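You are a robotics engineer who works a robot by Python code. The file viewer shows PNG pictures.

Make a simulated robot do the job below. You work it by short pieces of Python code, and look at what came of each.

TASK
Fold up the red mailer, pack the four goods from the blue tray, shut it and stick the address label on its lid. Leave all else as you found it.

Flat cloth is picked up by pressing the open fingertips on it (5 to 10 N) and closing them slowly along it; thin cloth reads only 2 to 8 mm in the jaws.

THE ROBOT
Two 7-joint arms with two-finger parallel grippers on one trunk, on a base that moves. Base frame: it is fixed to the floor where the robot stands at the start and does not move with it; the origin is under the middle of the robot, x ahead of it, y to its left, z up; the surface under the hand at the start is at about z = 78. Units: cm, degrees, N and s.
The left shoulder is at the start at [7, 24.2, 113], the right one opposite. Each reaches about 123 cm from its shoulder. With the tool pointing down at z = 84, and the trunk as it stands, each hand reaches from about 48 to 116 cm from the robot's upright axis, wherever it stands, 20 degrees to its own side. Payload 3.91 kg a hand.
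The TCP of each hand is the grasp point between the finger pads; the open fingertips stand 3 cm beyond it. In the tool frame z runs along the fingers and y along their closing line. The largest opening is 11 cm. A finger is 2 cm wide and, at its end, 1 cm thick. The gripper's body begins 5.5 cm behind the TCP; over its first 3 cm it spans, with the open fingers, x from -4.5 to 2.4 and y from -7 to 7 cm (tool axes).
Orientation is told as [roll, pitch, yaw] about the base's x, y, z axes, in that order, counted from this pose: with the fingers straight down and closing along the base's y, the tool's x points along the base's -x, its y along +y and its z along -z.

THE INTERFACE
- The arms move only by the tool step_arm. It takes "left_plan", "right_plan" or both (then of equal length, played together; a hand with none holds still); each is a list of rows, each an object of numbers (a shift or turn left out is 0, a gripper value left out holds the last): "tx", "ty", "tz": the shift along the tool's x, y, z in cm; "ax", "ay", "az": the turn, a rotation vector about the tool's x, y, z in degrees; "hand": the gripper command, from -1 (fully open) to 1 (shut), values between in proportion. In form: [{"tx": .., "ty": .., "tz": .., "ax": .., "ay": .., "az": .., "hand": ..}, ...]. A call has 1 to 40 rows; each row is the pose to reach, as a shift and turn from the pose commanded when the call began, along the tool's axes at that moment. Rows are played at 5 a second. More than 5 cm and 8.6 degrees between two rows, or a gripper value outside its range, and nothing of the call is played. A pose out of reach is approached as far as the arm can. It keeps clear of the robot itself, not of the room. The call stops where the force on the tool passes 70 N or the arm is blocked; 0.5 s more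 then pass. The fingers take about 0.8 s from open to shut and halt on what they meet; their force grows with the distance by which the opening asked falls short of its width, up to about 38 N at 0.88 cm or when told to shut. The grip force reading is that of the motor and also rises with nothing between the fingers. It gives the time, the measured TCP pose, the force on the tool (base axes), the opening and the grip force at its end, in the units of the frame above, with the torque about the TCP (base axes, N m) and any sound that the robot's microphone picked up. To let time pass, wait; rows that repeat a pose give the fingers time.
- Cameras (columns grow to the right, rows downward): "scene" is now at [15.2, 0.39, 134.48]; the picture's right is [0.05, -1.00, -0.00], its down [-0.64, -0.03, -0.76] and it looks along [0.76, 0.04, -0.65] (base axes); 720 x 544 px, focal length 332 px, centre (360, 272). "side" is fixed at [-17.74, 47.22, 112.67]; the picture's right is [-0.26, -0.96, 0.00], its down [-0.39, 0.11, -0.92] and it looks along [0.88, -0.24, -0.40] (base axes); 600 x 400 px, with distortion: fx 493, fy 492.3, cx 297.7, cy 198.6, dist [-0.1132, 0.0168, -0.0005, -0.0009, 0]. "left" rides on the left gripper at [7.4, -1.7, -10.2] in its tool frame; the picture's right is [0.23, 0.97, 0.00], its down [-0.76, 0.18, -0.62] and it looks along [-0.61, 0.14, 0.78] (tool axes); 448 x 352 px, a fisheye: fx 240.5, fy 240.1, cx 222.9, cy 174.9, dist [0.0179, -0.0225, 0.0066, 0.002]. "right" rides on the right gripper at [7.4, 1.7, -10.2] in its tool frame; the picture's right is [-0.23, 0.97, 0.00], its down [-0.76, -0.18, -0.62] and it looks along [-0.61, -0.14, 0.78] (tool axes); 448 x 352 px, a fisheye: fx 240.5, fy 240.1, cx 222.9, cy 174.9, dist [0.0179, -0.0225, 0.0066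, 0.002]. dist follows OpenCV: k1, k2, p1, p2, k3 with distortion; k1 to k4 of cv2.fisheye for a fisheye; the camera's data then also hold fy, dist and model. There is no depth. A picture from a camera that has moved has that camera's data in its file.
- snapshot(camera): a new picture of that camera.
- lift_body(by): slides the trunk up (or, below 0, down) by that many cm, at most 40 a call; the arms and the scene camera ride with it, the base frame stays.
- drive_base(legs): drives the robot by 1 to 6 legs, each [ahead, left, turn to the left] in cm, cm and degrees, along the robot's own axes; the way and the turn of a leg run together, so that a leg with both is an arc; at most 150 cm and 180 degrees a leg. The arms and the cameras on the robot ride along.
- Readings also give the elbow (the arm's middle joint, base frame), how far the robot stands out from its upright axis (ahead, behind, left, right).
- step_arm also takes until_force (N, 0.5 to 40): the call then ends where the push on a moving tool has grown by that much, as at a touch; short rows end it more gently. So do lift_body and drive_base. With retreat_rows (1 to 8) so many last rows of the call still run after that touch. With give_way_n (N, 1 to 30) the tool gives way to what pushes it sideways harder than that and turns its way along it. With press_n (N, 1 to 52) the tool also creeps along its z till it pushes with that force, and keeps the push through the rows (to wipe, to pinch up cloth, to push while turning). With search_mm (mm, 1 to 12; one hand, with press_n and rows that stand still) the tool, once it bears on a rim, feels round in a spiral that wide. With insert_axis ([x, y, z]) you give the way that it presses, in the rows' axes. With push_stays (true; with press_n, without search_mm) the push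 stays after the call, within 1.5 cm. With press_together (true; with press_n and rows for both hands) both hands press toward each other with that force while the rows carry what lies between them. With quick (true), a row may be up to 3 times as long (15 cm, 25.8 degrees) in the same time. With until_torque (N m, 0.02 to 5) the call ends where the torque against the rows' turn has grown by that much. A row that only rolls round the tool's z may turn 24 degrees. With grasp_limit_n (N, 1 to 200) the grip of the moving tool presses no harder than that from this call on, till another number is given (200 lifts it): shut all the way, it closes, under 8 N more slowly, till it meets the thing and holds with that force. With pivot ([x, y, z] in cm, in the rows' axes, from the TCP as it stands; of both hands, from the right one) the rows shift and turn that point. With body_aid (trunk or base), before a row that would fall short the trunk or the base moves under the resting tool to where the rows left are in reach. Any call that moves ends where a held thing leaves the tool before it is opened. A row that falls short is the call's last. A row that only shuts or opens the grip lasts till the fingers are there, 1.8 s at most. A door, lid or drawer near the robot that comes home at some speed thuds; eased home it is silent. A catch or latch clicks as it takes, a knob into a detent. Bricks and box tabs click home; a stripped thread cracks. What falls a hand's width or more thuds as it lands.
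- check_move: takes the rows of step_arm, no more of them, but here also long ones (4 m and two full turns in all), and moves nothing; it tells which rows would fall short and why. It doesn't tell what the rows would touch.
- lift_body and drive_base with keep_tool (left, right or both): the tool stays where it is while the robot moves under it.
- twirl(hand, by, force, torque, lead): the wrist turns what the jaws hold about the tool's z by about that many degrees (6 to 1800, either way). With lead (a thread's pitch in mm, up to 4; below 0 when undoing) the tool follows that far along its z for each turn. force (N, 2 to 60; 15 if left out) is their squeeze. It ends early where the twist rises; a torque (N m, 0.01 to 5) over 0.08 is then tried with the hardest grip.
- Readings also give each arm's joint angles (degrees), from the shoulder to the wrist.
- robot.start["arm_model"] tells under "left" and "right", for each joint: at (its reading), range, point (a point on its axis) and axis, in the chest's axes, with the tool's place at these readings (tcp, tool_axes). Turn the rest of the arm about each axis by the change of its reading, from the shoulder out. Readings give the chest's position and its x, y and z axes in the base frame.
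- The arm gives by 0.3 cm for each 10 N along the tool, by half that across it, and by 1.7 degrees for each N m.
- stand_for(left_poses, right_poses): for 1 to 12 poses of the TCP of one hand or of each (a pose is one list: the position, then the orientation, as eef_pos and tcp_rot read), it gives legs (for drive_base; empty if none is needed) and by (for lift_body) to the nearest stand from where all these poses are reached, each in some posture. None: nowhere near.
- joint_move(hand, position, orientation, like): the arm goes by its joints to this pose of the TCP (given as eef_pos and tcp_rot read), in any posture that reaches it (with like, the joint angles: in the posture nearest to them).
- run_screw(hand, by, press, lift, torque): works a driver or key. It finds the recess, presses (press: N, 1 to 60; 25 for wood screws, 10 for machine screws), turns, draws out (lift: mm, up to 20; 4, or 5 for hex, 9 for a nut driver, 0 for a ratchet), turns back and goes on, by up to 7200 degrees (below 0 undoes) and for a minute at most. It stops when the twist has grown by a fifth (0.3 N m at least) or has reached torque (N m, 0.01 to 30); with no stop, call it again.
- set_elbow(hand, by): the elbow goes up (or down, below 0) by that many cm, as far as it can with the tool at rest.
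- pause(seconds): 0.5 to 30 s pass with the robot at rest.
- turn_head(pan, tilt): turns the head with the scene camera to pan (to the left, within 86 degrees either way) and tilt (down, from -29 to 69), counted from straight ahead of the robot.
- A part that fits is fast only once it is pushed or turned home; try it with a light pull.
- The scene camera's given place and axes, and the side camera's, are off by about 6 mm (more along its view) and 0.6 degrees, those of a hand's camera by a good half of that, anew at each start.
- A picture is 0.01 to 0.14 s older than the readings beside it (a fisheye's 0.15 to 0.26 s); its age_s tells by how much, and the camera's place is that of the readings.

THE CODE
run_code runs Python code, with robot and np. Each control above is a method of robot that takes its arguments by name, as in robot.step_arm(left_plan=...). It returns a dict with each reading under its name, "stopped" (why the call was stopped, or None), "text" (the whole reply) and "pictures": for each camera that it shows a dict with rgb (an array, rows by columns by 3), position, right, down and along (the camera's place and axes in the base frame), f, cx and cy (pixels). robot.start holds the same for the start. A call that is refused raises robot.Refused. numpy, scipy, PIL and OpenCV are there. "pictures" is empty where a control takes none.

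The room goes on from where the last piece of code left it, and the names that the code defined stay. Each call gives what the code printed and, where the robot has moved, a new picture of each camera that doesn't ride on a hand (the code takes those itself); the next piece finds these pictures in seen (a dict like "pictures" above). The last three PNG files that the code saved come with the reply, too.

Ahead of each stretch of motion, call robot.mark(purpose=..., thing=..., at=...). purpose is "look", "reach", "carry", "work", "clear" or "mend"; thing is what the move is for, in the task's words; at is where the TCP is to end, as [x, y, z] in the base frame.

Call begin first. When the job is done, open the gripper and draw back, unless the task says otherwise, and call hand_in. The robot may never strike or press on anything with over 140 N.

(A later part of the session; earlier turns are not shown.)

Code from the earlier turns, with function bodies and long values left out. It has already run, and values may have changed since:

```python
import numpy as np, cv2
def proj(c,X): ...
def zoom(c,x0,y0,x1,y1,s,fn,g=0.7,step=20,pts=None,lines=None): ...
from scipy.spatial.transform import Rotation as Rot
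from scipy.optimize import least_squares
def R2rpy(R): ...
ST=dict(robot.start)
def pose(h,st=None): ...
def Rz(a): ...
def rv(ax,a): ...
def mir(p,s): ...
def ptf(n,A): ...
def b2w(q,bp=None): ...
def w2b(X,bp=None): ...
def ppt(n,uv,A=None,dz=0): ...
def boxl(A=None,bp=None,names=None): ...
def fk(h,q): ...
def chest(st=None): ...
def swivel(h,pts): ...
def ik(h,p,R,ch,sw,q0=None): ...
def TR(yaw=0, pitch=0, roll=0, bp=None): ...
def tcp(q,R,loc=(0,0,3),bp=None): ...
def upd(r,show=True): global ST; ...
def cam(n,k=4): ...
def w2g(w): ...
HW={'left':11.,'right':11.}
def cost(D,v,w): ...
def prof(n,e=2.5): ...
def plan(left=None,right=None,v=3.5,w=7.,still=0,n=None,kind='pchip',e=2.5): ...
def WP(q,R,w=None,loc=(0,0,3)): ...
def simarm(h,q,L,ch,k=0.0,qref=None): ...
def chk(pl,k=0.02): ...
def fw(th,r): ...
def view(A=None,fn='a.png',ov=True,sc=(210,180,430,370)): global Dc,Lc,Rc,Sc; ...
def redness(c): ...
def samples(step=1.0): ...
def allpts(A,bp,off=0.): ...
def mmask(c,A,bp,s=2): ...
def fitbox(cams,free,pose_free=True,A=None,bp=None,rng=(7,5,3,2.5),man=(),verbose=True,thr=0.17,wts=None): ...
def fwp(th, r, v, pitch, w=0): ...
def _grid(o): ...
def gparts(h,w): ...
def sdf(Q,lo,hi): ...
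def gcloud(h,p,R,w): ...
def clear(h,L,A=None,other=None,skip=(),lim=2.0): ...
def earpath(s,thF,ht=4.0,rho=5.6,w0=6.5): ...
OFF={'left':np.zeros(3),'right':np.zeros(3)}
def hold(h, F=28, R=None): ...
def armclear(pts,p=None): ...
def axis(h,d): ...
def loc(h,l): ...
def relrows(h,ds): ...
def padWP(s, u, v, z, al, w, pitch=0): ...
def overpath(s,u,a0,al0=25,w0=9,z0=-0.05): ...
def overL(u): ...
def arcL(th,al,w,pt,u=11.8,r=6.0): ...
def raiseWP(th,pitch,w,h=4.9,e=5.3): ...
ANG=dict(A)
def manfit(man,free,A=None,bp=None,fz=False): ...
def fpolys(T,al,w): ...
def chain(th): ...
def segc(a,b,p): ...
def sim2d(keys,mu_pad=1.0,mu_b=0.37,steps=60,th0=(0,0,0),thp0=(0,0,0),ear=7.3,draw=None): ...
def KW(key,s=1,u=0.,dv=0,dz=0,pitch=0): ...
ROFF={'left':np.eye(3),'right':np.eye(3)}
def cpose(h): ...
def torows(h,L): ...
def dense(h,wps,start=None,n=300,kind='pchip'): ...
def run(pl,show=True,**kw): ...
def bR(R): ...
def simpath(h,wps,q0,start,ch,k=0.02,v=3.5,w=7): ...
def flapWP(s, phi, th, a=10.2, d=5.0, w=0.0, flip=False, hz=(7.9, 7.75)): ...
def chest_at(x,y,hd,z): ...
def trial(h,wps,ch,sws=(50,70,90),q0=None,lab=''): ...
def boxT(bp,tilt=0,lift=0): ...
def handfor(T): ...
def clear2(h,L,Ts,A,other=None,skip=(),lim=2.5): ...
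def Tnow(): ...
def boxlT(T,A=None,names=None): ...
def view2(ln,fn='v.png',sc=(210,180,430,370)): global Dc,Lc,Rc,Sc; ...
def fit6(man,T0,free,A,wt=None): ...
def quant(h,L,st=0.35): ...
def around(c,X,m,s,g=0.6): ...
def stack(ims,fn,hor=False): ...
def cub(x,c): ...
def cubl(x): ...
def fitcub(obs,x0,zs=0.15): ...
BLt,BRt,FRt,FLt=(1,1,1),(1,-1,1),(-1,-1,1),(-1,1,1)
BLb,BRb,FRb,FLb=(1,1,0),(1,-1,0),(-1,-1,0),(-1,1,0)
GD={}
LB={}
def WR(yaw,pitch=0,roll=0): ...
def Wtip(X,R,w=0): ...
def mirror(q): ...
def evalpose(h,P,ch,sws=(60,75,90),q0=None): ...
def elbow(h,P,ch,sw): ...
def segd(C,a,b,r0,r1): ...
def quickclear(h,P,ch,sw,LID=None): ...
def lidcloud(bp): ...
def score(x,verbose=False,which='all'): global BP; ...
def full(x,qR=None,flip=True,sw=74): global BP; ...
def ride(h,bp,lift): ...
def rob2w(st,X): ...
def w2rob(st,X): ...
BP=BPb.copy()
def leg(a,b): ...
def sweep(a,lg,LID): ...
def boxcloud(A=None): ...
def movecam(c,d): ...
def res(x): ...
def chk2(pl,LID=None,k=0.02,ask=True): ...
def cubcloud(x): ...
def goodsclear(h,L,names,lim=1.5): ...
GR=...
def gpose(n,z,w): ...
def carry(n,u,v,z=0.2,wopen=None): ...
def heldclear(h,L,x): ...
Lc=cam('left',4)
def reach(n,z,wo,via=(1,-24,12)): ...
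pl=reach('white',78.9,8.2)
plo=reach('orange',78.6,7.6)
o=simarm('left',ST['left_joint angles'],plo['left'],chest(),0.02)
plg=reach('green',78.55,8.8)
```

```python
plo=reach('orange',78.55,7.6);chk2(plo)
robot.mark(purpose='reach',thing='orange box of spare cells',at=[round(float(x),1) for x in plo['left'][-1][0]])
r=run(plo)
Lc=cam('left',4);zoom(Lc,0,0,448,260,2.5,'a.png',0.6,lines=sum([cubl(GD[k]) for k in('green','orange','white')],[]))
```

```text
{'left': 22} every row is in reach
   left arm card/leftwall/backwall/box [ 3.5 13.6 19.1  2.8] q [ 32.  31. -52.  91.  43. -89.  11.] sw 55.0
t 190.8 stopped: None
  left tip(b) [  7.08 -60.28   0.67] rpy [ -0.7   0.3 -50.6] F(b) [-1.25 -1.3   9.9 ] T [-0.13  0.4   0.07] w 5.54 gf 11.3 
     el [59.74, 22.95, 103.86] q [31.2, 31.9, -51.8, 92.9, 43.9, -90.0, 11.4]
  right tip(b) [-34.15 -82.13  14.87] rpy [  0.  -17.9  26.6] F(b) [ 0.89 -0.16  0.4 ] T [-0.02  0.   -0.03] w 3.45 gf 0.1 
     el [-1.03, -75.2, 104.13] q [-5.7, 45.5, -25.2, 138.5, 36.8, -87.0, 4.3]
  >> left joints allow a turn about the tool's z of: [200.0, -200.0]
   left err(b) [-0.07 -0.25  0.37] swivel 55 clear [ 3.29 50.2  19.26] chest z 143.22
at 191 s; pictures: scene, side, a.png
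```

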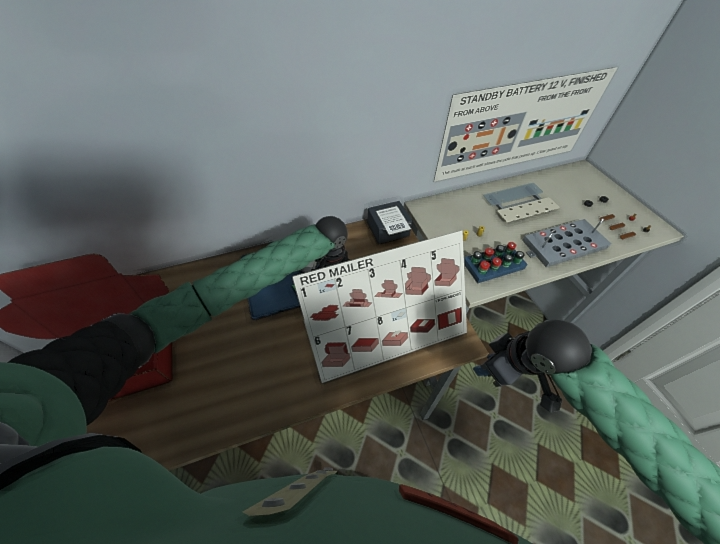

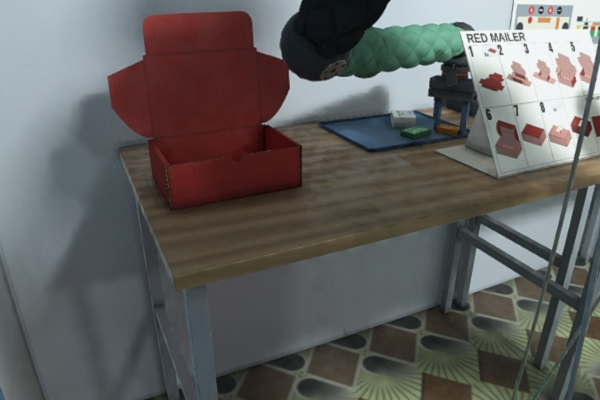

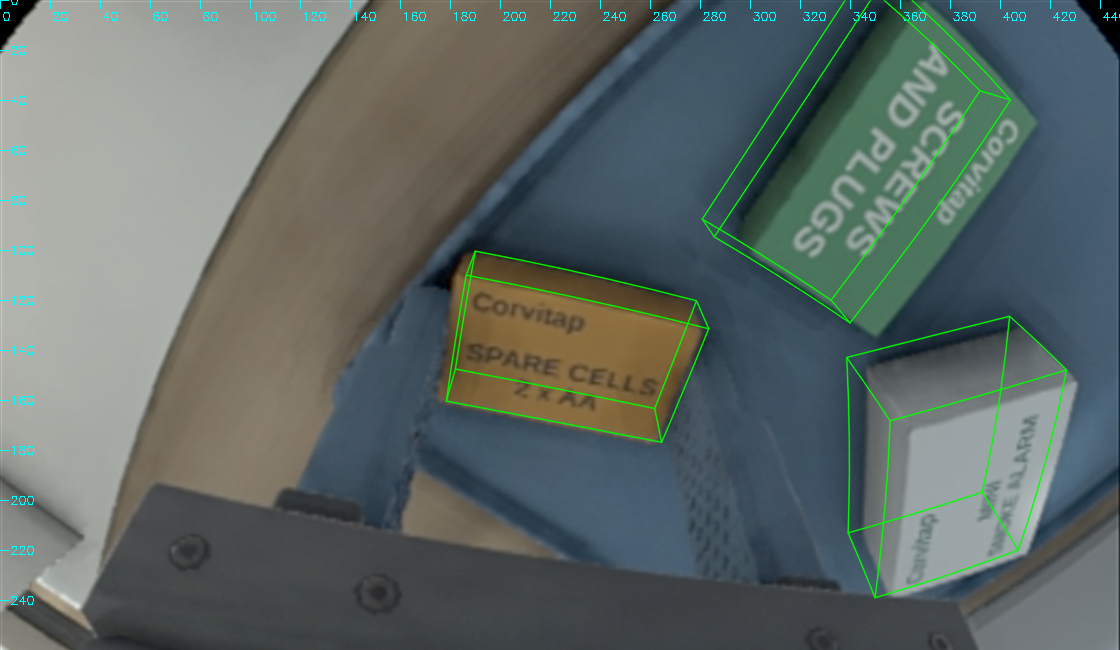

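```python
def refit(n,obs):
    g0=GD[n].copy();f=lambda x:np.r_[g0[:3]+x,g0[3:]]
    s=least_squares(lambda x:np.r_[np.concatenate([proj(c,cub(f(x),k))[0]-px for c,k,px in obs]),x[2]/2],np.zeros(3));GD[n]=f(s.x);print(n,'shift',s.x,'res',s.fun.round(1))
refit('green',[(Lc,BLt,(350,134)),(Lc,FLt,(414.5,48.5)),(Lc,BRt,(299,101))])
refit('white',[(Lc,FRt,(364,171)),(Lc,FLt,(430.5,151)),(Lc,FRb,(346,147))])
GR['white']=(GD['white'][2],5.68);GR['green']=(GD['green'][2]+90,6.97)
OFF['left']=Rz(BP[2])@np.array([0.05,0.2,-0.37]);ROFF['left']=bR(Rot.from_rotvec(np.radians([0.2,-0.7,0])).as_matrix())
def carry(n,u,v,z=0.2,wopen=None,via=None):
    p,R=pose('left');t=p+R@[0,0,3];y0=R2rpy(R)[2];y1=BP[2];q0=w2b(t)
    ya=lambda f:y0+(y1-y0)*f
    wps=[Wtip(t+[0,0,3.0],WR(y0),0),Wtip(via if via is not None else np.r_[t[:2]+[-0.5,8],86.5],WR(ya(0.15)),0),Wtip(b2w((6,-33,10.5)),WR(ya(0.55)),0),Wtip(b2w((min(u,0.5),-17,12)),WR(ya(0.92)),0),WP((min(u,1.5),v-1.0,10.8),TR(0),0),WP((u,v,5),TR(0),0),WP((u,v,z),TR(0),0)]
    L=plan(left=wps,v=4.3,w=7.5,e=2.5)['left'];L=[(a,b,0) for a,b,c in L]
    return {'left':L+[(L[-1][0],L[-1][1],wopen)]}
pl=carry('orange',-4.1,4.6,0.75,6.9,via=np.array([86.5,-11,86.]))
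chk2(pl);clear('left',pl['left'],lim=1.8);heldclear('left',pl['left'],GD['orange']);goodsclear('left',pl['left'][1:],['white','green'],2.5)
```

```text
green shift [ 0.77  0.49 -0.33] res [ 0.1  0.3 -1.2  0.1  0.7 -0.5 -0.2]
white shift [0.61 0.41 0.26] res [-0.4  0.6  0.7  0.2 -0.1 -0.7  0.1]
{'left': 23} every row is in reach
   left arm card/leftwall/backwall/box [ 3.2 13.5 16.3  8.3] q [-27.  97. -38. 109.  65. -27.  62.] sw 147.0
left 23 near: {('low', 'z'): (0.75, 21), ('f+', 'base'): (0.75, 21), ('f-', 'base'): (0.75, 21), ('body', 'gl'): (1.68, 22), ('body', 'il'): (1.68, 22), ('f+', 'gl'): (1.8, 22), ('f+', 'il'): (1.8, 22)}
   held thing clear 1.82
   goods near {}
at 191 s; pictures: scene, side
```

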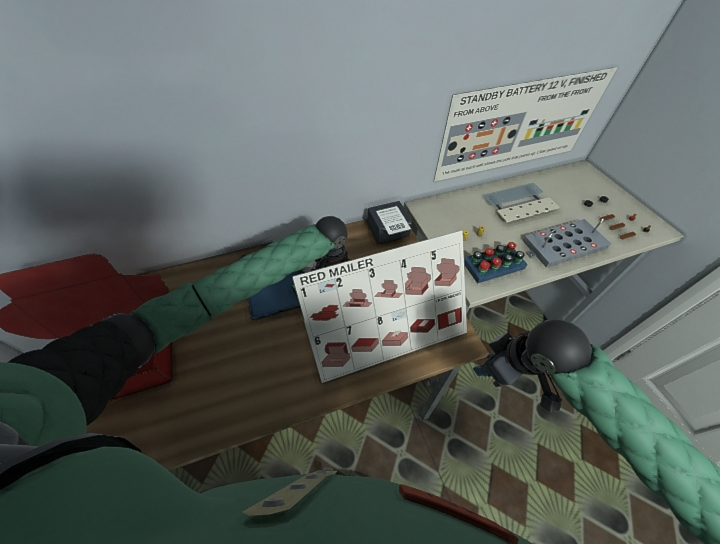

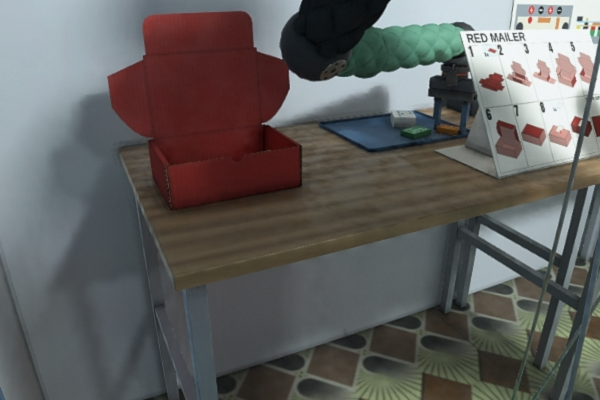

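```python
robot.mark(purpose='carry',thing='orange box of spare cells',at=[round(float(x),1) for x in pl['left'][-1][0]])
r=run(pl)
Lc=cam('left',4);Sc=cam('scene',6)
stack([zoom(Lc,0,0,448,260,2.2,None,0.6,lines=boxl(ANG,names=['base','F','B','il','ir'])),zoom(Sc,235,225,355,325,8,None,0.6,lines=sum([cubl(GD[k]) for k in('green','white')],[]))],'a.png')
plg=reach('green',78.5,8.9,via=(3,-24,12))
chk2(plg,ask=False);clear('left',plg['left'],lim=4);goodsclear('left',plg['left'][:-1],['white','green'],2.5)
```

```text
t 195.8 stopped: None
  left tip(b) [-3.98  4.64  0.78] rpy [0.  0.1 9.7] F(b) [ 0.28 -0.15  0.2 ] T [-0.02  0.01 -0.03] w 6.93 gf 0.0 
     el [47.26, 56.5, 146.83] q [-22.2, 97.7, -43.2, 110.0, 64.7, -26.8, 62.0]
  right tip(b) [-34.05 -81.98  14.83] rpy [ -0.1 -17.8  26.6] F(b) [-0.05 -0.3  -0.7 ] T [0.01 0.01 0.  ] w 3.45 gf 0.0 
     el [-1.08, -74.98, 104.37] q [-5.7, 45.6, -25.1, 138.2, 37.1, -86.9, 4.1]
  >> left joints allow a turn about the tool's z of: [330.0, -110.0]
   left err(b) [0.13 0.04 0.03] swivel 147 clear [47.3  14.44 30.26] chest z 143.27
   left arm card/leftwall/backwall/box [ 7.4 13.7 17.   7. ] q [ 23.  34. -40.  95.  40. -92.  78.] sw 51.0
left 20 near: {('f+', 'base'): (1.66, 0), ('f-', 'base'): (1.66, 0), ('f+', 'F'): (2.8, 1), ('f-', 'F'): (2.79, 0), ('body', 'F'): (2.87, 0), ('f+', 'fel'): (2.16, 1), ('body', 'fel'): (2.98, 0), ('body', 'bel'): (3.67, 0), ('f+', 'ol'): (2.46, 1), ('body', 'ol'): (2.79, 0), ('f+', 'gl'): (1.76, 1), ('body', 'gl'): (2.51, 0), ('f+', 'il'): (1.76, 1), ('body', 'il'): (2.51, 0), ('low', 'z'): (0.25, 18), ('f-', 'or'): (3.82, 5), ('f-', 'gr'): (3.82, 5), ('f-', 'ir'): (3.95, 5), ('body', 'dr'): (2.32, 9)}
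   goods near {'green': (0.97, 18)}
at 196 s; pictures: scene, side, a.png
```

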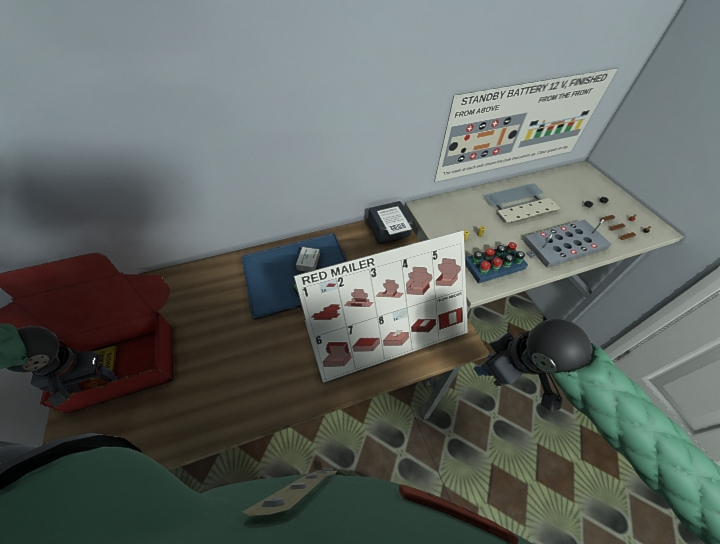

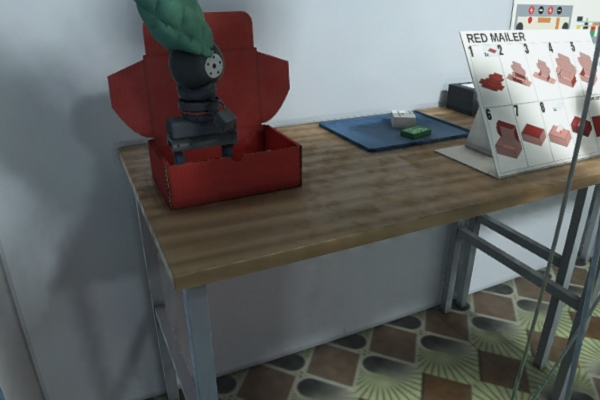

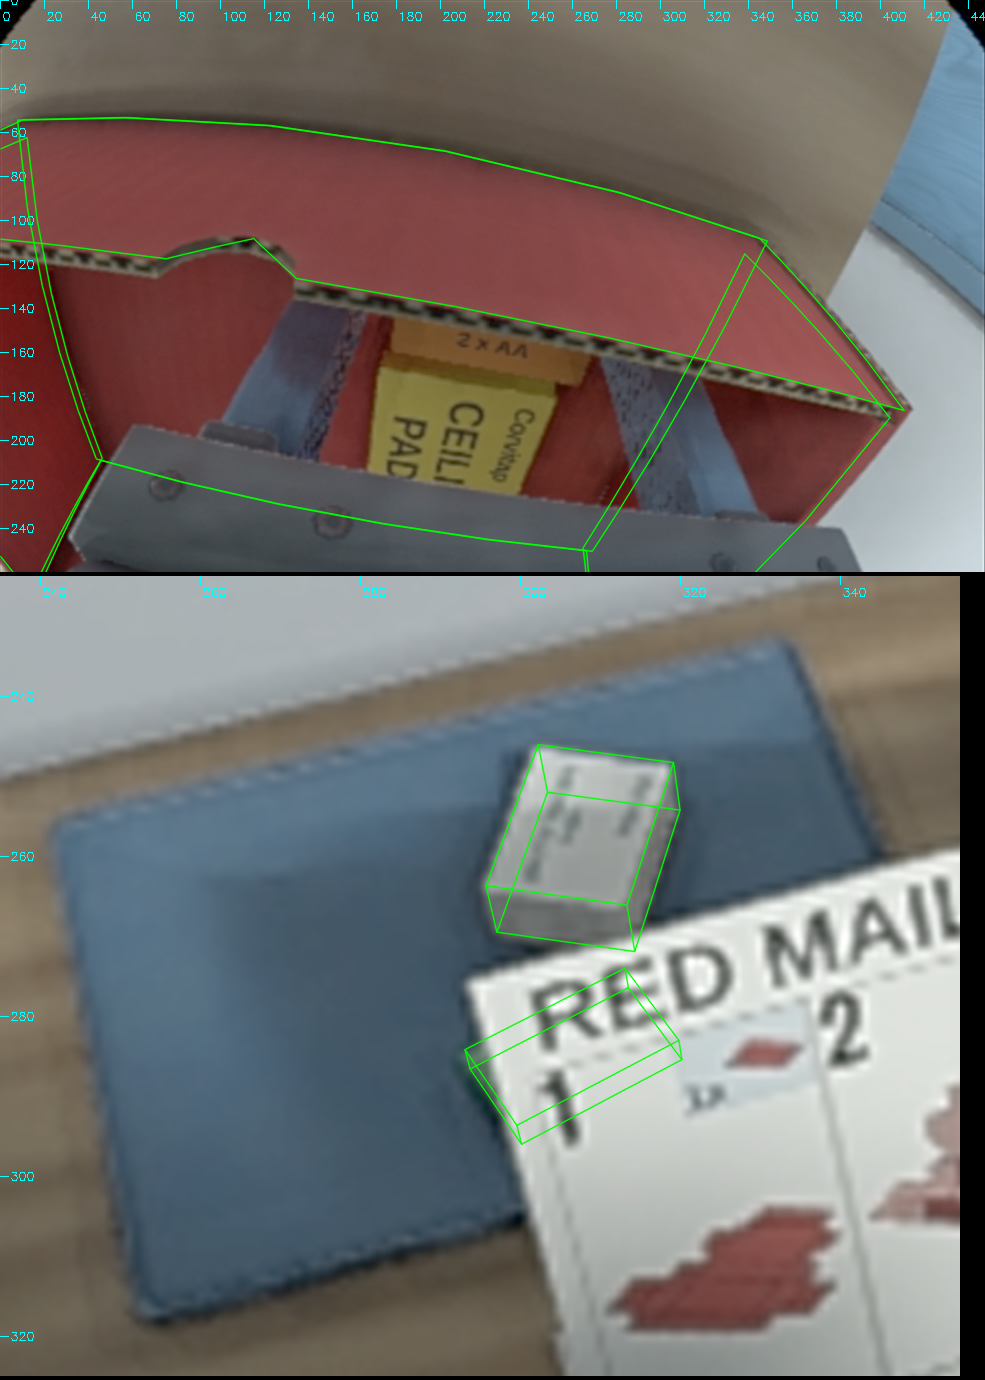

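```python
plg=reach('green',78.5,9.0,via=(2,-24,12))
chk2(plg);clear('left',plg['left'][3:],lim=4)
robot.mark(purpose='reach',thing='green box of screws and plugs',at=[round(float(x),1) for x in plg['left'][-1][0]])
r=run(plg)
Lc=cam('left',4);zoom(Lc,0,0,448,260,2.5,'a.png',0.6,lines=sum([cubl(GD[k]) for k in('green','white')],[]))
pl=carry('green',-4.1,-4.6,float(loc('left',(0,0,3))[2])+0.08,8.1,via=np.array([86.,-3,86.]))
chk2(pl,ask=False);clear('left',pl['left'],lim=3);heldclear('left',pl['left'],GD['green'])
```

```text
{'left': 20} every row is in reach
   left arm card/leftwall/backwall/box [ 7.4 13.6 17.   7.6] q [ 23.  34. -40.  95.  40. -92.  78.] sw 51.0
left 17 near: {('f-', 'or'): (3.85, 2), ('f-', 'gr'): (3.85, 2), ('f-', 'ir'): (4.0, 2), ('body', 'dr'): (3.28, 6), ('cam', 'card'): (3.72, 10), ('low', 'z'): (0.25, 15)}
t 202.3 stopped: None
  left tip(b) [  9.31 -51.45   0.17] rpy [ 0.1  0.  25.1] F(b) [-1.33 -1.19  4.6 ] T [-0.05 -0.    0.  ] w 6.93 gf 11.3 
     el [54.14, 28.16, 101.98] q [22.0, 34.9, -39.5, 96.1, 40.2, -91.7, 78.8]
  right tip(b) [-34.15 -82.02  14.86] rpy [ -0.1 -18.   26.6] F(b) [-0.39  0.07  0.5 ] T [0.   0.   0.02] w 3.45 gf 0.1 
     el [-1.4, -74.8, 104.1] q [-5.7, 45.6, -25.2, 138.5, 36.8, -87.0, 4.3]
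  >> left joints allow a turn about the tool's z of: [270.0, -140.0]
   left err(b) [ 0.1  -0.05 -0.08] swivel 52 clear [ 7.37 44.31 17.15] chest z 143.14
   left arm card/leftwall/backwall/box [ 7.3 13.2 15.7  7.8] q [-33.  88. -22. 113.  59. -43.  65.] sw 128.0
left 19 near: {('low', 'z'): (0.25, 17), ('f+', 'F'): (2.68, 18), ('f-', 'F'): (2.68, 18), ('f+', 'base'): (0.25, 17), ('f-', 'base'): (0.25, 17), ('body', 'F'): (1.69, 18), ('body', 'fer'): (1.78, 18), ('body', 'or'): (1.76, 17), ('body', 'gr'): (1.25, 17), ('body', 'ir'): (1.25, 17), ('body', 'ber'): (2.54, 18), ('f-', 'fer'): (1.6, 18), ('f-', 'or'): (1.9, 18), ('f-', 'gr'): (1.2, 18), ('f-', 'ir'): (1.2, 18)}
   held thing clear 1.51
at 202 s; pictures: scene, side, a.png
```

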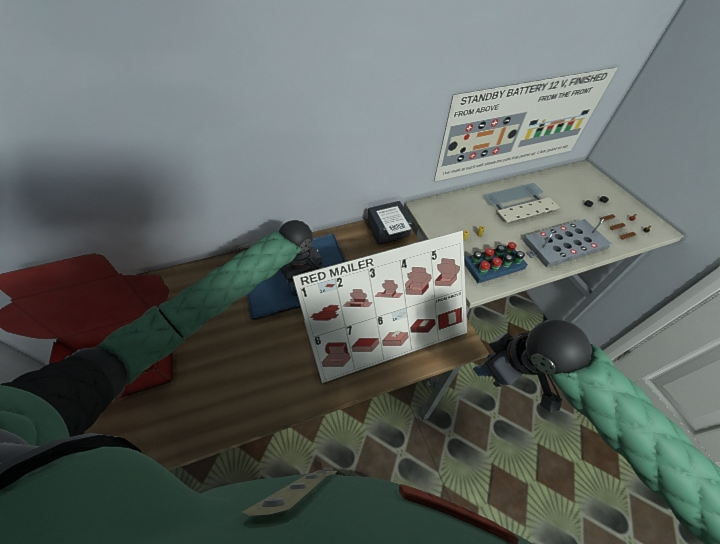

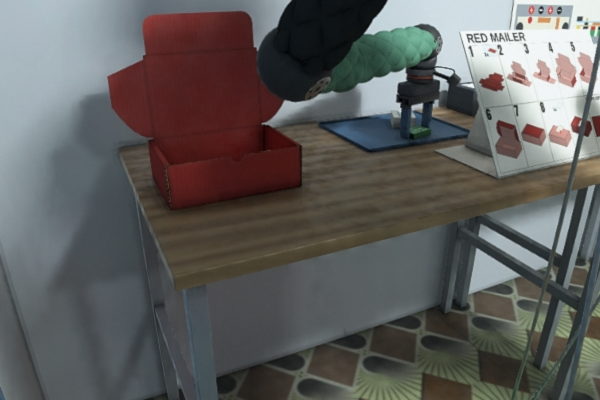

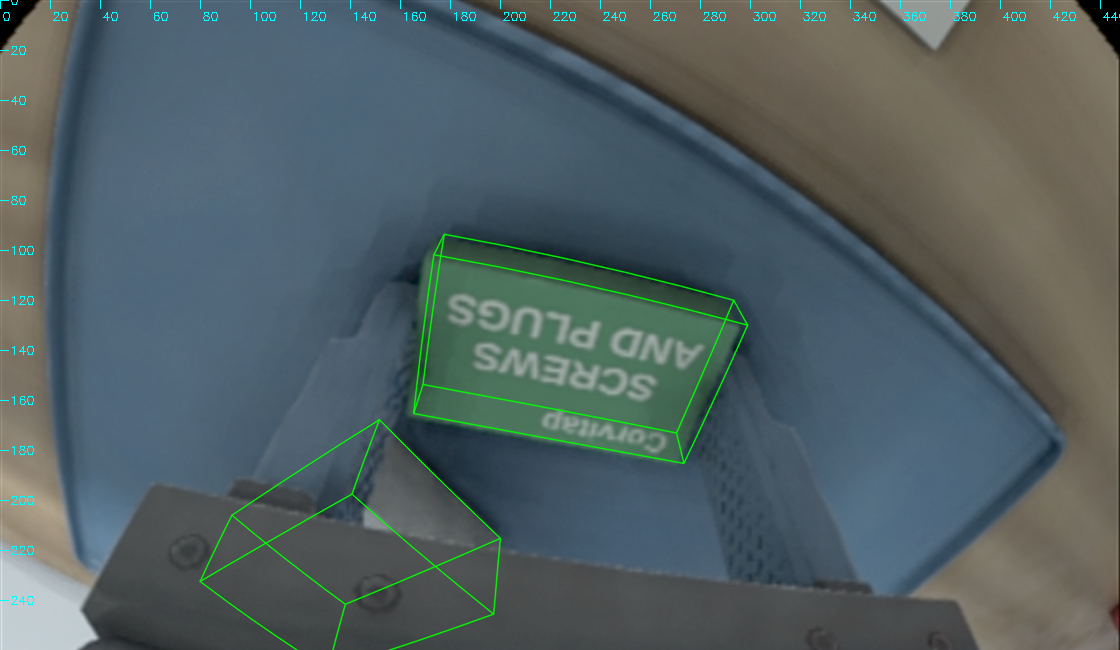

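```python
robot.mark(purpose='carry',thing='green box of screws and plugs',at=[round(float(x),1) for x in pl['left'][-1][0]])
r=run(pl)
Lc=cam('left',4);Sc=cam('scene',6)
stack([zoom(Lc,0,0,448,260,2.2,None,0.6),zoom(Sc,235,225,355,325,6,None,0.6,lines=sum([cubl(GD[k]) for k in('white',)],[]))],'a.png')
plw=reach('white',79.0,8.2,via=(1.5,-24,12))
chk2(plw,ask=False);clear('left',plw['left'],lim=3);goodsclear('left',plw['left'][:-1],['white'],2.5)
```

```text
t 206.5 stopped: None
  left tip(b) [-3.98 -4.51  0.03] rpy [ 0.2  0.1 10.3] F(b) [ 0.38  0.44 -0.2 ] T [-0.    0.03  0.03] w 8.14 gf 0.2 
     el [44.85, 57.41, 139.27] q [-20.8, 89.3, -35.3, 114.0, 57.8, -41.1, 67.5]
  right tip(b) [-34.07 -81.9   14.94] rpy [ -0.1 -17.9  26.6] F(b) [ 0.94  0.75 -0.1 ] T [ 0.03  0.   -0.02] w 3.45 gf 0.0 
     el [-1.4, -74.8, 104.1] q [-5.7, 45.5, -25.1, 138.2, 37.0, -87.0, 4.1]
  >> left joints allow a turn about the tool's z of: [240.0, -100.0]
   left err(b) [ 0.13  0.08 -0.22] swivel 130 clear [38.33 13.18 30.27] chest z 143.19
   left arm card/leftwall/backwall/box [11.8 13.2  7.8  8. ] q [ 33.  32. -44.  81.  44. -88.  30.] sw 54.0
left 20 near: {('f+', 'base'): (0.89, 0), ('f-', 'base'): (0.87, 0), ('f+', 'F'): (2.78, 0), ('f-', 'F'): (2.79, 2), ('body', 'F'): (2.23, 0), ('f-', 'fer'): (1.67, 0), ('body', 'fer'): (2.32, 0), ('f-', 'or'): (1.97, 0), ('body', 'or'): (2.22, 0), ('f-', 'gr'): (1.27, 0), ('body', 'gr'): (1.81, 0), ('f-', 'ir'): (1.27, 0), ('body', 'ir'): (1.81, 0), ('low', 'z'): (0.75, 18), ('body', 'dr'): (2.63, 7)}
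   goods near {'white': (1.26, 17)}
at 207 s; pictures: scene, side, a.png
```

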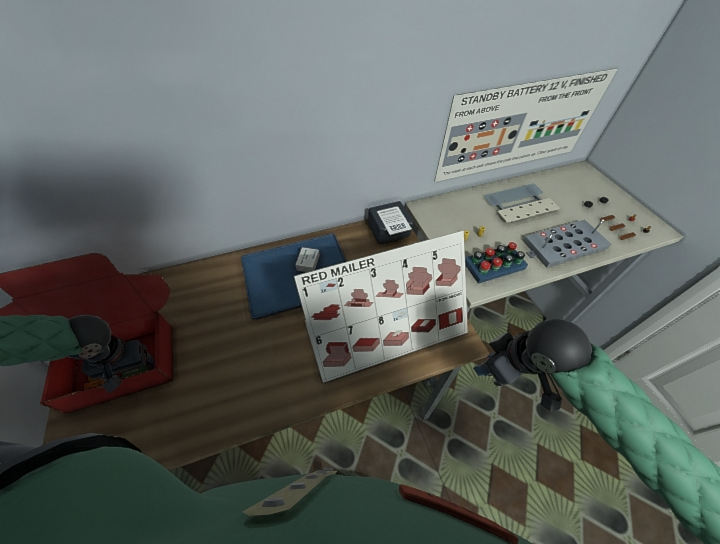

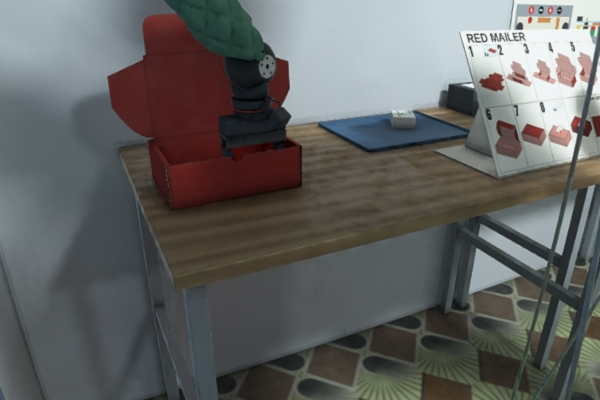

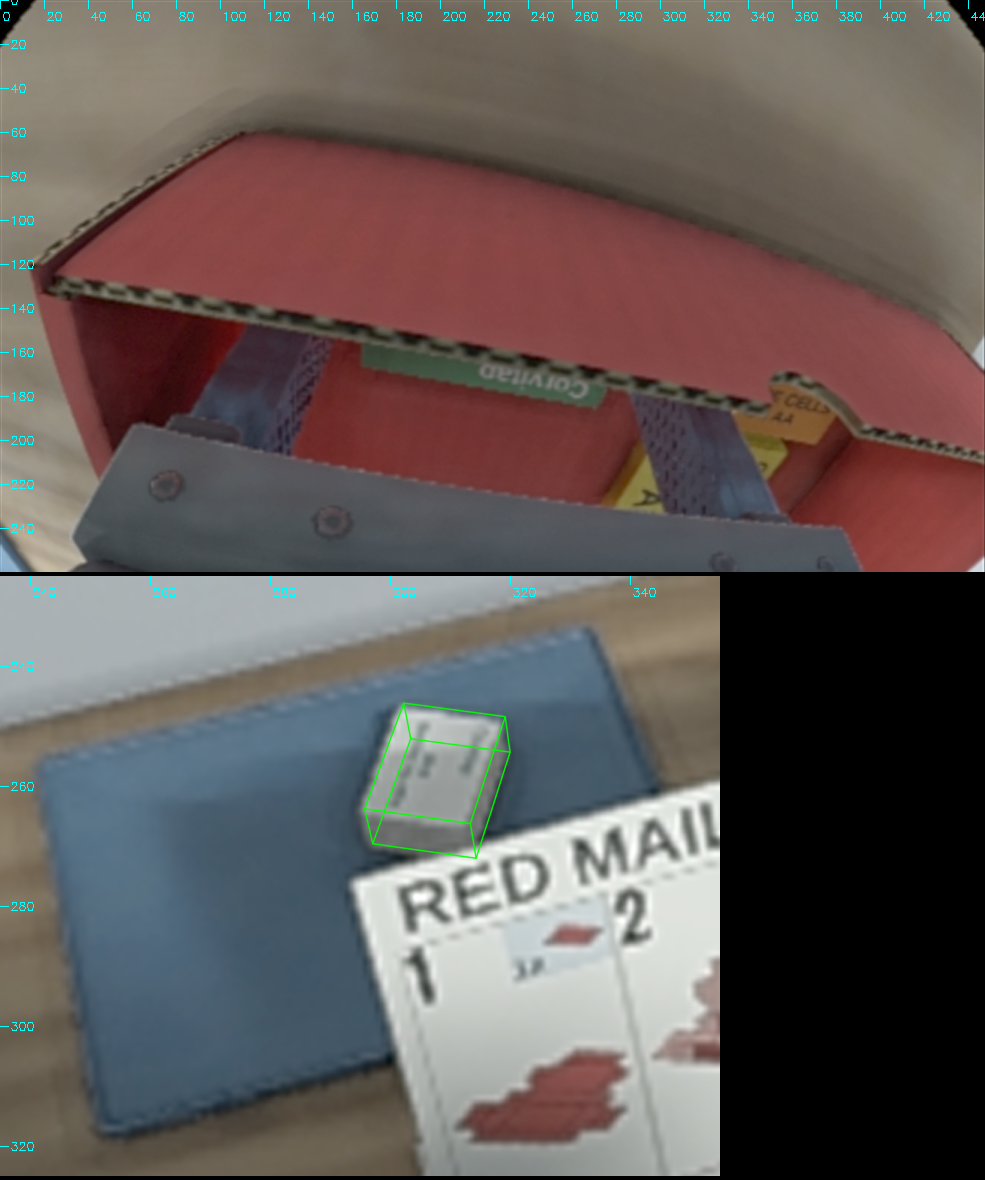

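```python
chk2(plw)
robot.mark(purpose='reach',thing='white box with the smoke alarm',at=[round(float(x),1) for x in plw['left'][-1][0]])
r=run(plw)
Lc=cam('left',8);L3=Lc;zoom(Lc,0,0,448,260,3,'a.png',0.6,lines=sum([cubl(GD[k]) for k in('white',)],[])+[[LB[k] for k in('BL','BR','FR','FL','BL')]])
pl=carry('white',2.6,-4.5,float(loc('left',(0,0,3))[2])+0.15,6.9,via=np.array([92.,-3,86.5]))
chk2(pl,ask=False);clear('left',pl['left'],lim=2);heldclear('left',pl['left'],GD['white'])
```

```text
{'left': 20} every row is in reach
   left arm card/leftwall/backwall/box [11.8 13.2  7.8  8. ] q [ 33.  32. -44.  81.  44. -88.  30.] sw 54.0
t 213.4 stopped: None
  left tip(b) [ 18.04 -54.33   0.99] rpy [  0.2  -0.2 -19.2] F(b) [ 0.08 -0.12  0.8 ] T [-0.07 -0.03 -0.03] w 5.51 gf 11.7 
     el [60.48, 24.18, 105.17] q [31.8, 33.1, -43.8, 84.5, 44.0, -89.0, 30.6]
  right tip(b) [-34.25 -82.06  14.81] rpy [ -0.1 -18.   26.6] F(b) [ 0.06 -0.21  0.1 ] T [-0.03 -0.02  0.03] w 3.45 gf 0.2 
     el [-1.19, -74.77, 104.06] q [-5.9, 45.5, -25.1, 138.6, 36.7, -87.1, 4.3]
  >> left joints allow a turn about the tool's z of: [210.0, -180.0]
   left err(b) [-0.45 -0.07  0.24] swivel 54 clear [11.42 49.42  8.47] chest z 143.14
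   left arm card/leftwall/backwall/box [11.5 13.1  8.2  2.7] q [-25.  84. -21. 108.  65. -49.  55.] sw 118.0
left 20 near: {('low', 'z'): (1.14, 18), ('body', 'lid'): (1.54, 19), ('wrist', 'lid'): (1.69, 19), ('wrist', 'T'): (1.87, 19), ('body', 'dr'): (1.61, 18), ('f+', 'base'): (1.14, 18), ('f-', 'base'): (1.14, 18), ('f-', 'gr'): (1.9, 19), ('f-', 'ir'): (1.9, 19)}
   held thing clear 1.22
at 213 s; pictures: scene, side, a.png
```

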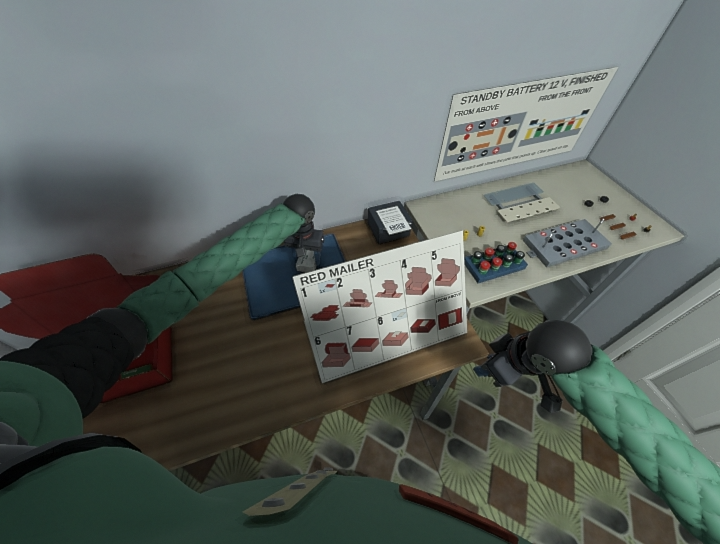

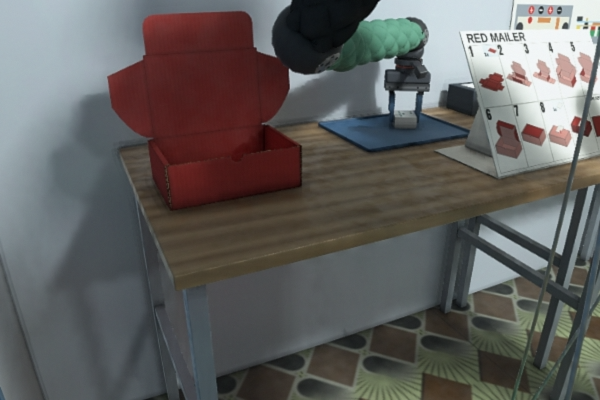

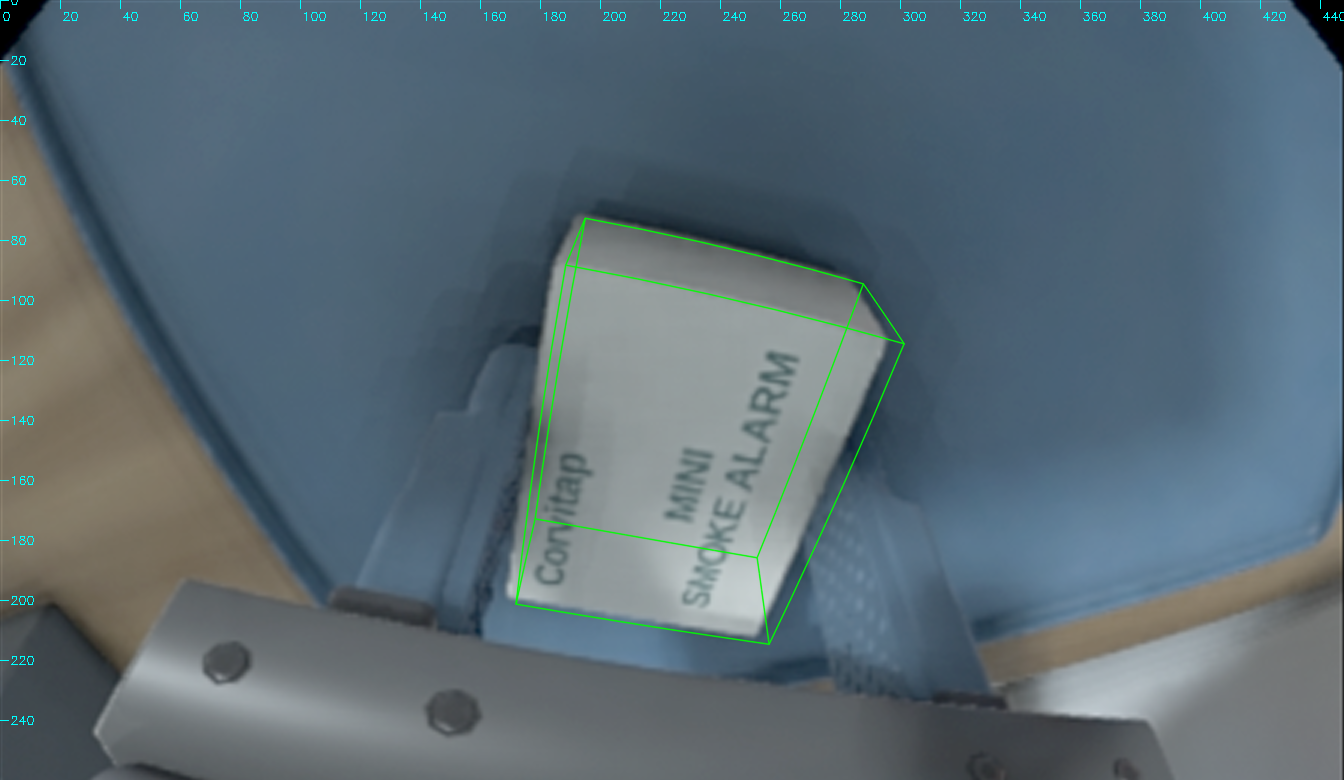

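```python
OFF['left']=Rz(BP[2])@np.array([0.35,0.05,-0.2])
pl=carry('white',2.45,-4.5,float(loc('left',(0,0,3))[2])+0.08,6.9,via=np.array([92.,-3,86.5]))
chk2(pl)
robot.mark(purpose='carry',thing='white box with the smoke alarm',at=[round(float(x),1) for x in pl['left'][-1][0]])
r=run(pl)
Lc=cam('left',4);Sc=cam('scene',10);S3=Sc
stack([zoom(Lc,0,0,448,260,2.5,None,0.6,lines=boxl(ANG,names=['base','F','B','il','ir'])),zoom(Sc,355,190,425,250,12,None,0.6,step=10)],'a.png')
```

```text
{'left': 20} every row is in reach
   left arm card/leftwall/backwall/box [11.7 13.1  8.   2.8] q [-25.  84. -21. 108.  65. -49.  55.] sw 118.0
t 218.1 stopped: None
  left tip(b) [ 2.24 -4.45  1.3 ] rpy [-0.4  0.3 10. ] F(b) [-0.21  0.54 -0.6 ] T [ 0.   -0.03 -0.04] w 6.94 gf 0.0 
     el [44.08, 57.3, 137.41] q [-22.8, 86.3, -25.4, 108.9, 65.9, -46.4, 57.0]
  right tip(b) [-34.15 -81.94  14.9 ] rpy [ -0.1 -17.9  26.6] F(b) [-0.87 -0.35 -0.3 ] T [-0.02 -0.05 -0.01] w 3.45 gf 0.1 
     el [-1.45, -74.87, 104.13] q [-5.7, 45.5, -25.0, 138.2, 37.0, -87.0, 4.1]
  >> left joints allow a turn about the tool's z of: [230.0, -210.0]
   left err(b) [-0.19  0.07  0.23] swivel 122 clear [39.16 12.97 23.98] chest z 143.15
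at 218 s; pictures: scene, side, a.png
```

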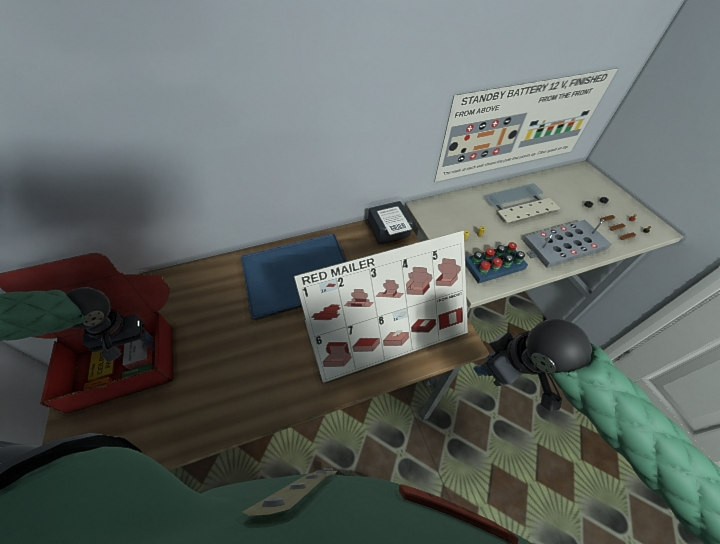

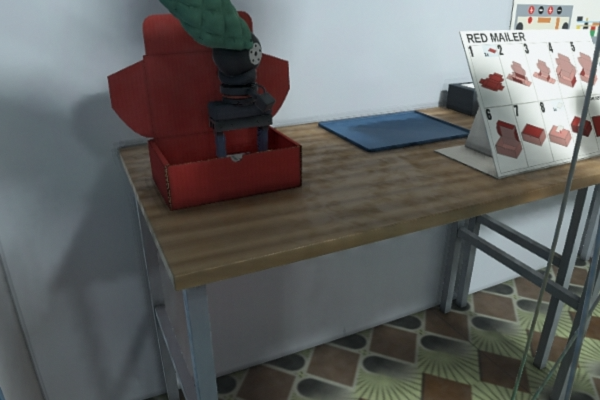

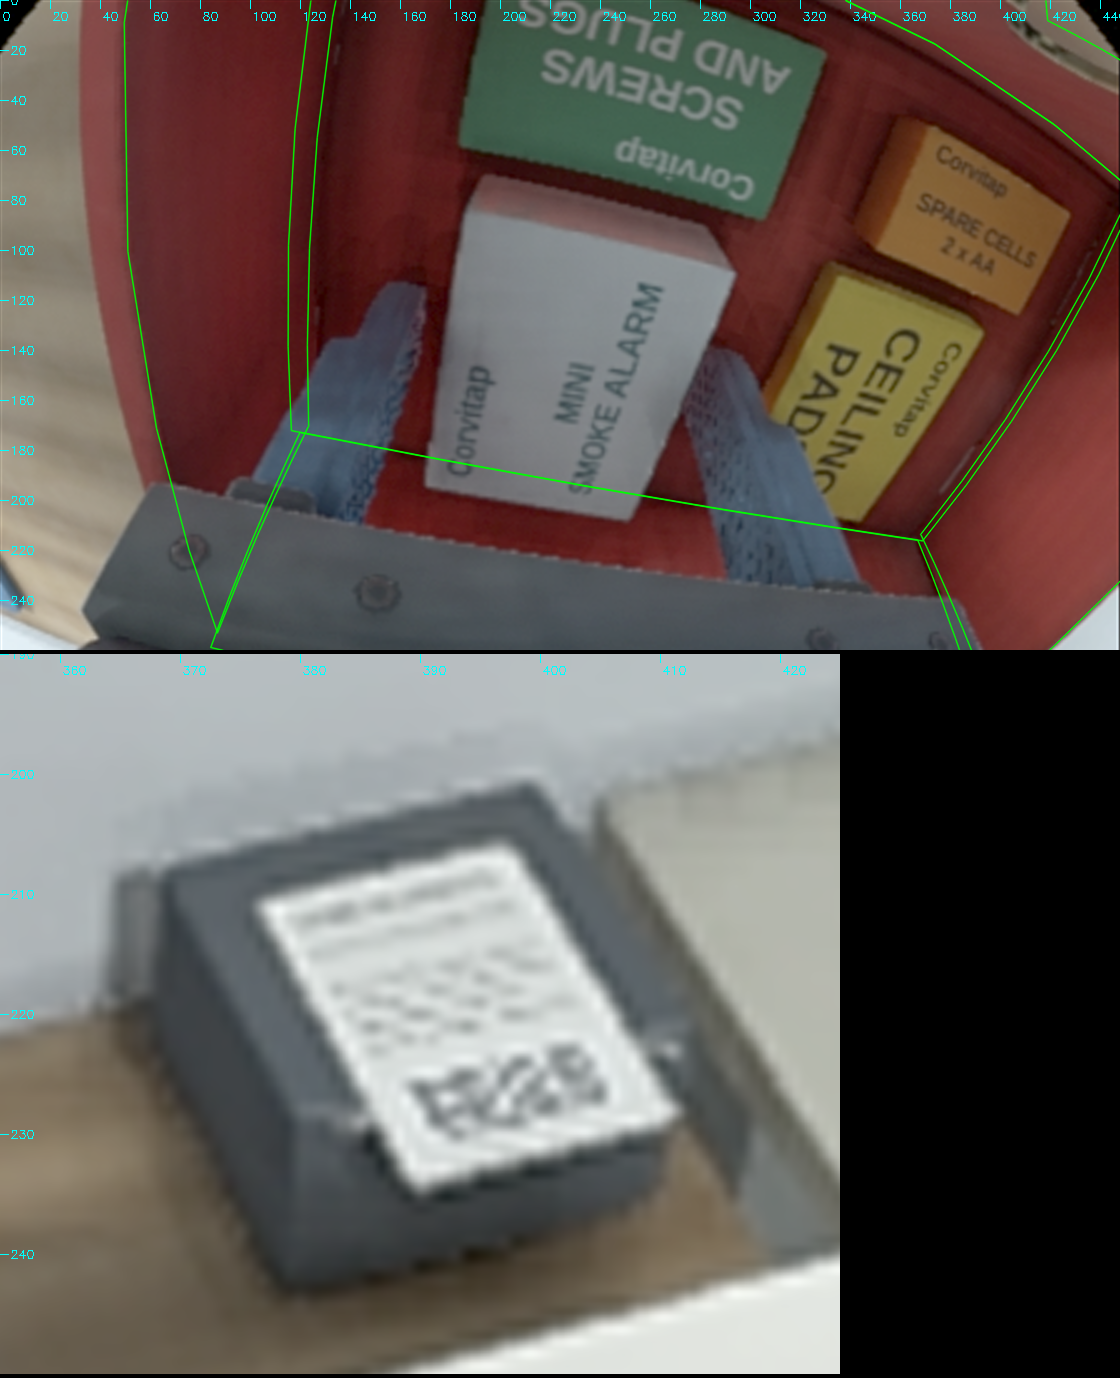

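```python
HZ=(8.3,7.73)
def fWP(s,phi,th,a=10.2,d=5.3,w=0.): return flapWP(s,phi,th,a,d,w,False,HZ)
def braceWP(du=0,dz=0,dv=0): return WP((8.65+du,1.5+dv,3.2+dz),TR(-90,0,-28),11,(0,-7.0,3)) 
R_=TR(-90,0,-28);print('tool y in box frame (left, brace)',Rz(BP[2]).T@R_[:,1],' right tuck y',Rz(BP[2]).T@TR(90,0,0)[:,1])
def tuckWP(u,z,pitch,w=11,v=3.5): return WP((u,v,z),TR(90,pitch,0),w,(0,w/2,3))
seqL=[fWP(1,94.5,0,15),fWP(1,94.5,0),fWP(1,92,35),fWP(1,88,70),fWP(1,80,100),fWP(1,60,100),fWP(1,40,100),fWP(1,40,100,15.5),WP((0,24,17),TR(-40,20,-15),11),WP((14,14,12),TR(-85,0,-28),11),braceWP(1.5),braceWP()]
seqR=[fWP(-1,94.5,0,15),fWP(-1,94.5,0),fWP(-1,92,35),fWP(-1,88,70),fWP(-1,80,100),fWP(-1,60,100),fWP(-1,40,100),fWP(-1,40,100,15.5),WP((-11,-16,24),TR(30,25,0),11),tuckWP(-11,23,-20),tuckWP(-10.8,17,-10),tuckWP(-7,12,25,7),tuckWP(-7.6,8.5,30,6),WP((-5,0,8),TR(60,10,0),5)]
q0=loc('left',(0,0,3))
riseL=[WP((q0[0],q0[1],6),TR(0),6.9),WP((0.5,0,13),TR(-10),6),WP((1,12,22),TR(-60),4),fWP(1,94.5,0,15,w=3.6)]
Q,m,L,o=simpath('left',riseL,ST['left_joint angles'],pose('left'),chest());print('rise',m,Q[-1].round());qLr=Q[-1]
def tryB(B,z=143.2,verbose=True):
    a=np.array(ST['robot x, y, heading']);q=qLr.copy();mm=[]
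    for f in np.linspace(0,1,16)[1:]:
        st=a+(np.array(B)-a)*f;ch=chest_at(*st,z);q,pts=simarm('left',q,[riseL[-1]],ch,0.02)[0];mm.append(armclear(pts,riseL[-1][0]))
    print('==',B,'drive',np.min(mm,0).round(1),q.round(),'sw',swivel('left',fk('left',q)[2]).round())
    for i0,i1 in[(1,7),(7,12)]:
        Q,m,L,o=simpath('left',seqL[i0:i1],q,seqL[i0-1][:2],ch);q=Q[-1];print('  L',m.round(1),Q.min(0).round(),Q.max(0).round(),'sw',swivel('left',fk('left',q)[2]).round())
    q=np.array(ST['right_joint angles']);t,R,_,_=fk('right',q);P=(ch[0]+ch[1]@t,ch[1]@R)
    for wp,P0 in[([Wtip((55,2,103),WR(80,5),3.6),seqR[0]],P),(seqR[1:7],seqR[0][:2]),(seqR[7:],seqR[6][:2])]:
        Q,m,L,o=simpath('right',wp,q,P0,ch);q=Q[-1];print('  R',m.round(1),Q.min(0).round(),Q.max(0).round(),'sw',swivel('right',fk('right',q)[2]).round())
for B in[(0,-12,10),(2,-16,10),(0,-15,15),(3,-15,5)]: tryB(B)
```

```text
tool y in box frame (left, brace) [ 1.  0. -0.]  right tuck y [-1.  0.  0.]
rise [38.77 13.05 15.69] [ 13. 109. -60.  99. 109. -48. -74.]
== (0, -12, 10) drive [53.3  5.  15.7] [  48.   47.  -43.   73.   61. -100.  -76.] sw 63.0
  L [51.7  8.6 15.8] [ -4.  44. -43.  72.  21. -98. -77.] [ 48.  48. -11. 107.  61. -45.  38.] sw 57.0
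  L [51.7 -1.5  8.9] [ -9.  29. -38.  44.  21. -86. -93.] [ 47.  67.  -7. 114.  83. -46.  40.] sw 52.0
  R [ 9.1 57.9 15.8] [  -1.   -5.  -58.   59.   37. -117.  -38.] [ 59.  43. -29. 138.  49. -92.   4.] sw 46.0
  R [ 8.6 50.8 16. ] [  27.  -13.  -62.   57.  -22. -104.  -39.] [ 57.  -4. -45.  85.  48. -78.  75.] sw 26.0
  R [13.2 37.2 25.1] [  25.  -25.  -75.   45.  -23. -110.  -32.] [ 54.  -2. -52. 104.  47. -81.  74.] sw 28.0
== (2, -16, 10) drive [53.1  6.3 15.7] [ 48.  50. -42.  73.  62. -99. -79.] sw 64.0
  L [51.7 10.6 15.8] [ -7.  47. -42.  71.  26. -98. -80.] [ 47.  51.  -8. 106.  62. -42.  35.] sw 61.0
  L [51.7  1.6  8.9] [-13.  31. -37.  43.  26. -88. -96.] [ 47.  71.  -3. 113.  85. -41.  37.] sw 53.0
  R [ 8.7 57.9 15.8] [  -1.   -9.  -58.   56.   36. -118.  -37.] [ 59.  43. -29. 138.  48. -92.   5.] sw 45.0
  R [ 8.4 50.8 16. ] [  28.  -17.  -64.   54.  -23. -104.  -38.] [ 58.  -8. -46.  81.  47. -79.  77.] sw 26.0
  R [13.1 37.2 25.1] [  26.  -30.  -75.   38.  -24. -110.  -33.] [ 55.  -5. -52. 101.  45. -82.  76.] sw 26.0
== (0, -15, 15) drive [53.3  5.9 15.7] [  53.   40.  -45.   66.   58. -100.  -81.] sw 59.0
  L [51.7 14.5 15.8] [  2.  39. -45.  65.  26. -99. -82.] [ 52.  41. -12. 103.  58. -46.  27.] sw 50.0
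  L [49.9  4.   8.9] [  -2.   21.  -39.   31.   26.  -88. -101.] [ 54.  59.  -9. 110.  80. -47.  29.] sw 47.0
  R [ 8.4 57.9 15.8] [  -1.   -2.  -56.   59.   37. -117.  -36.] [ 58.  43. -29. 138.  49. -92.   6.] sw 46.0
  R [ 7.8 50.8 16. ] [  28.  -11.  -60.   58.  -22. -104.  -37.] [ 57.  -3. -43.  84.  48. -80.  77.] sw 27.0
  R [12.3 37.2 25.1] [  26.  -23.  -72.   44.  -23. -111.  -31.] [ 55.  -0. -50. 103.  47. -83.  76.] sw 28.0
== (3, -15, 5) drive [53.   6.1 15.7] [ 41.  58. -39.  79.  67. -97. -76.] sw 70.0
  L [51.7  5.  15.8] [-17.  55. -39.  77.  20. -95. -76.] [ 40.  63.  -5. 110.  66. -38.  50.] sw 74.0
  L [51.7 -1.2  8.9] [-26.  39. -33.  53.  20. -86. -92.] [ 39.  84.   2. 116.  91. -27.  52.] sw 57.0
  R [ 9.2 57.9 15.8] [  -1.  -14.  -61.   54.   36. -118.  -38.] [ 59.  43. -29. 139.  47. -91.   5.] sw 45.0
  R [ 9.1 50.8 16. ] [  27.  -20.  -68.   53.  -23. -103.  -39.] [ 57. -10. -49.  81.  46. -78.  76.] sw 25.0
  R [13.9 37.2 25.1] [  25.  -35.  -78.   36.  -24. -110.  -34.] [ 54.  -8. -54. 101.  44. -81.  75.] sw 25.0
at 218 s; pictures: none, as the robot has not moved
```

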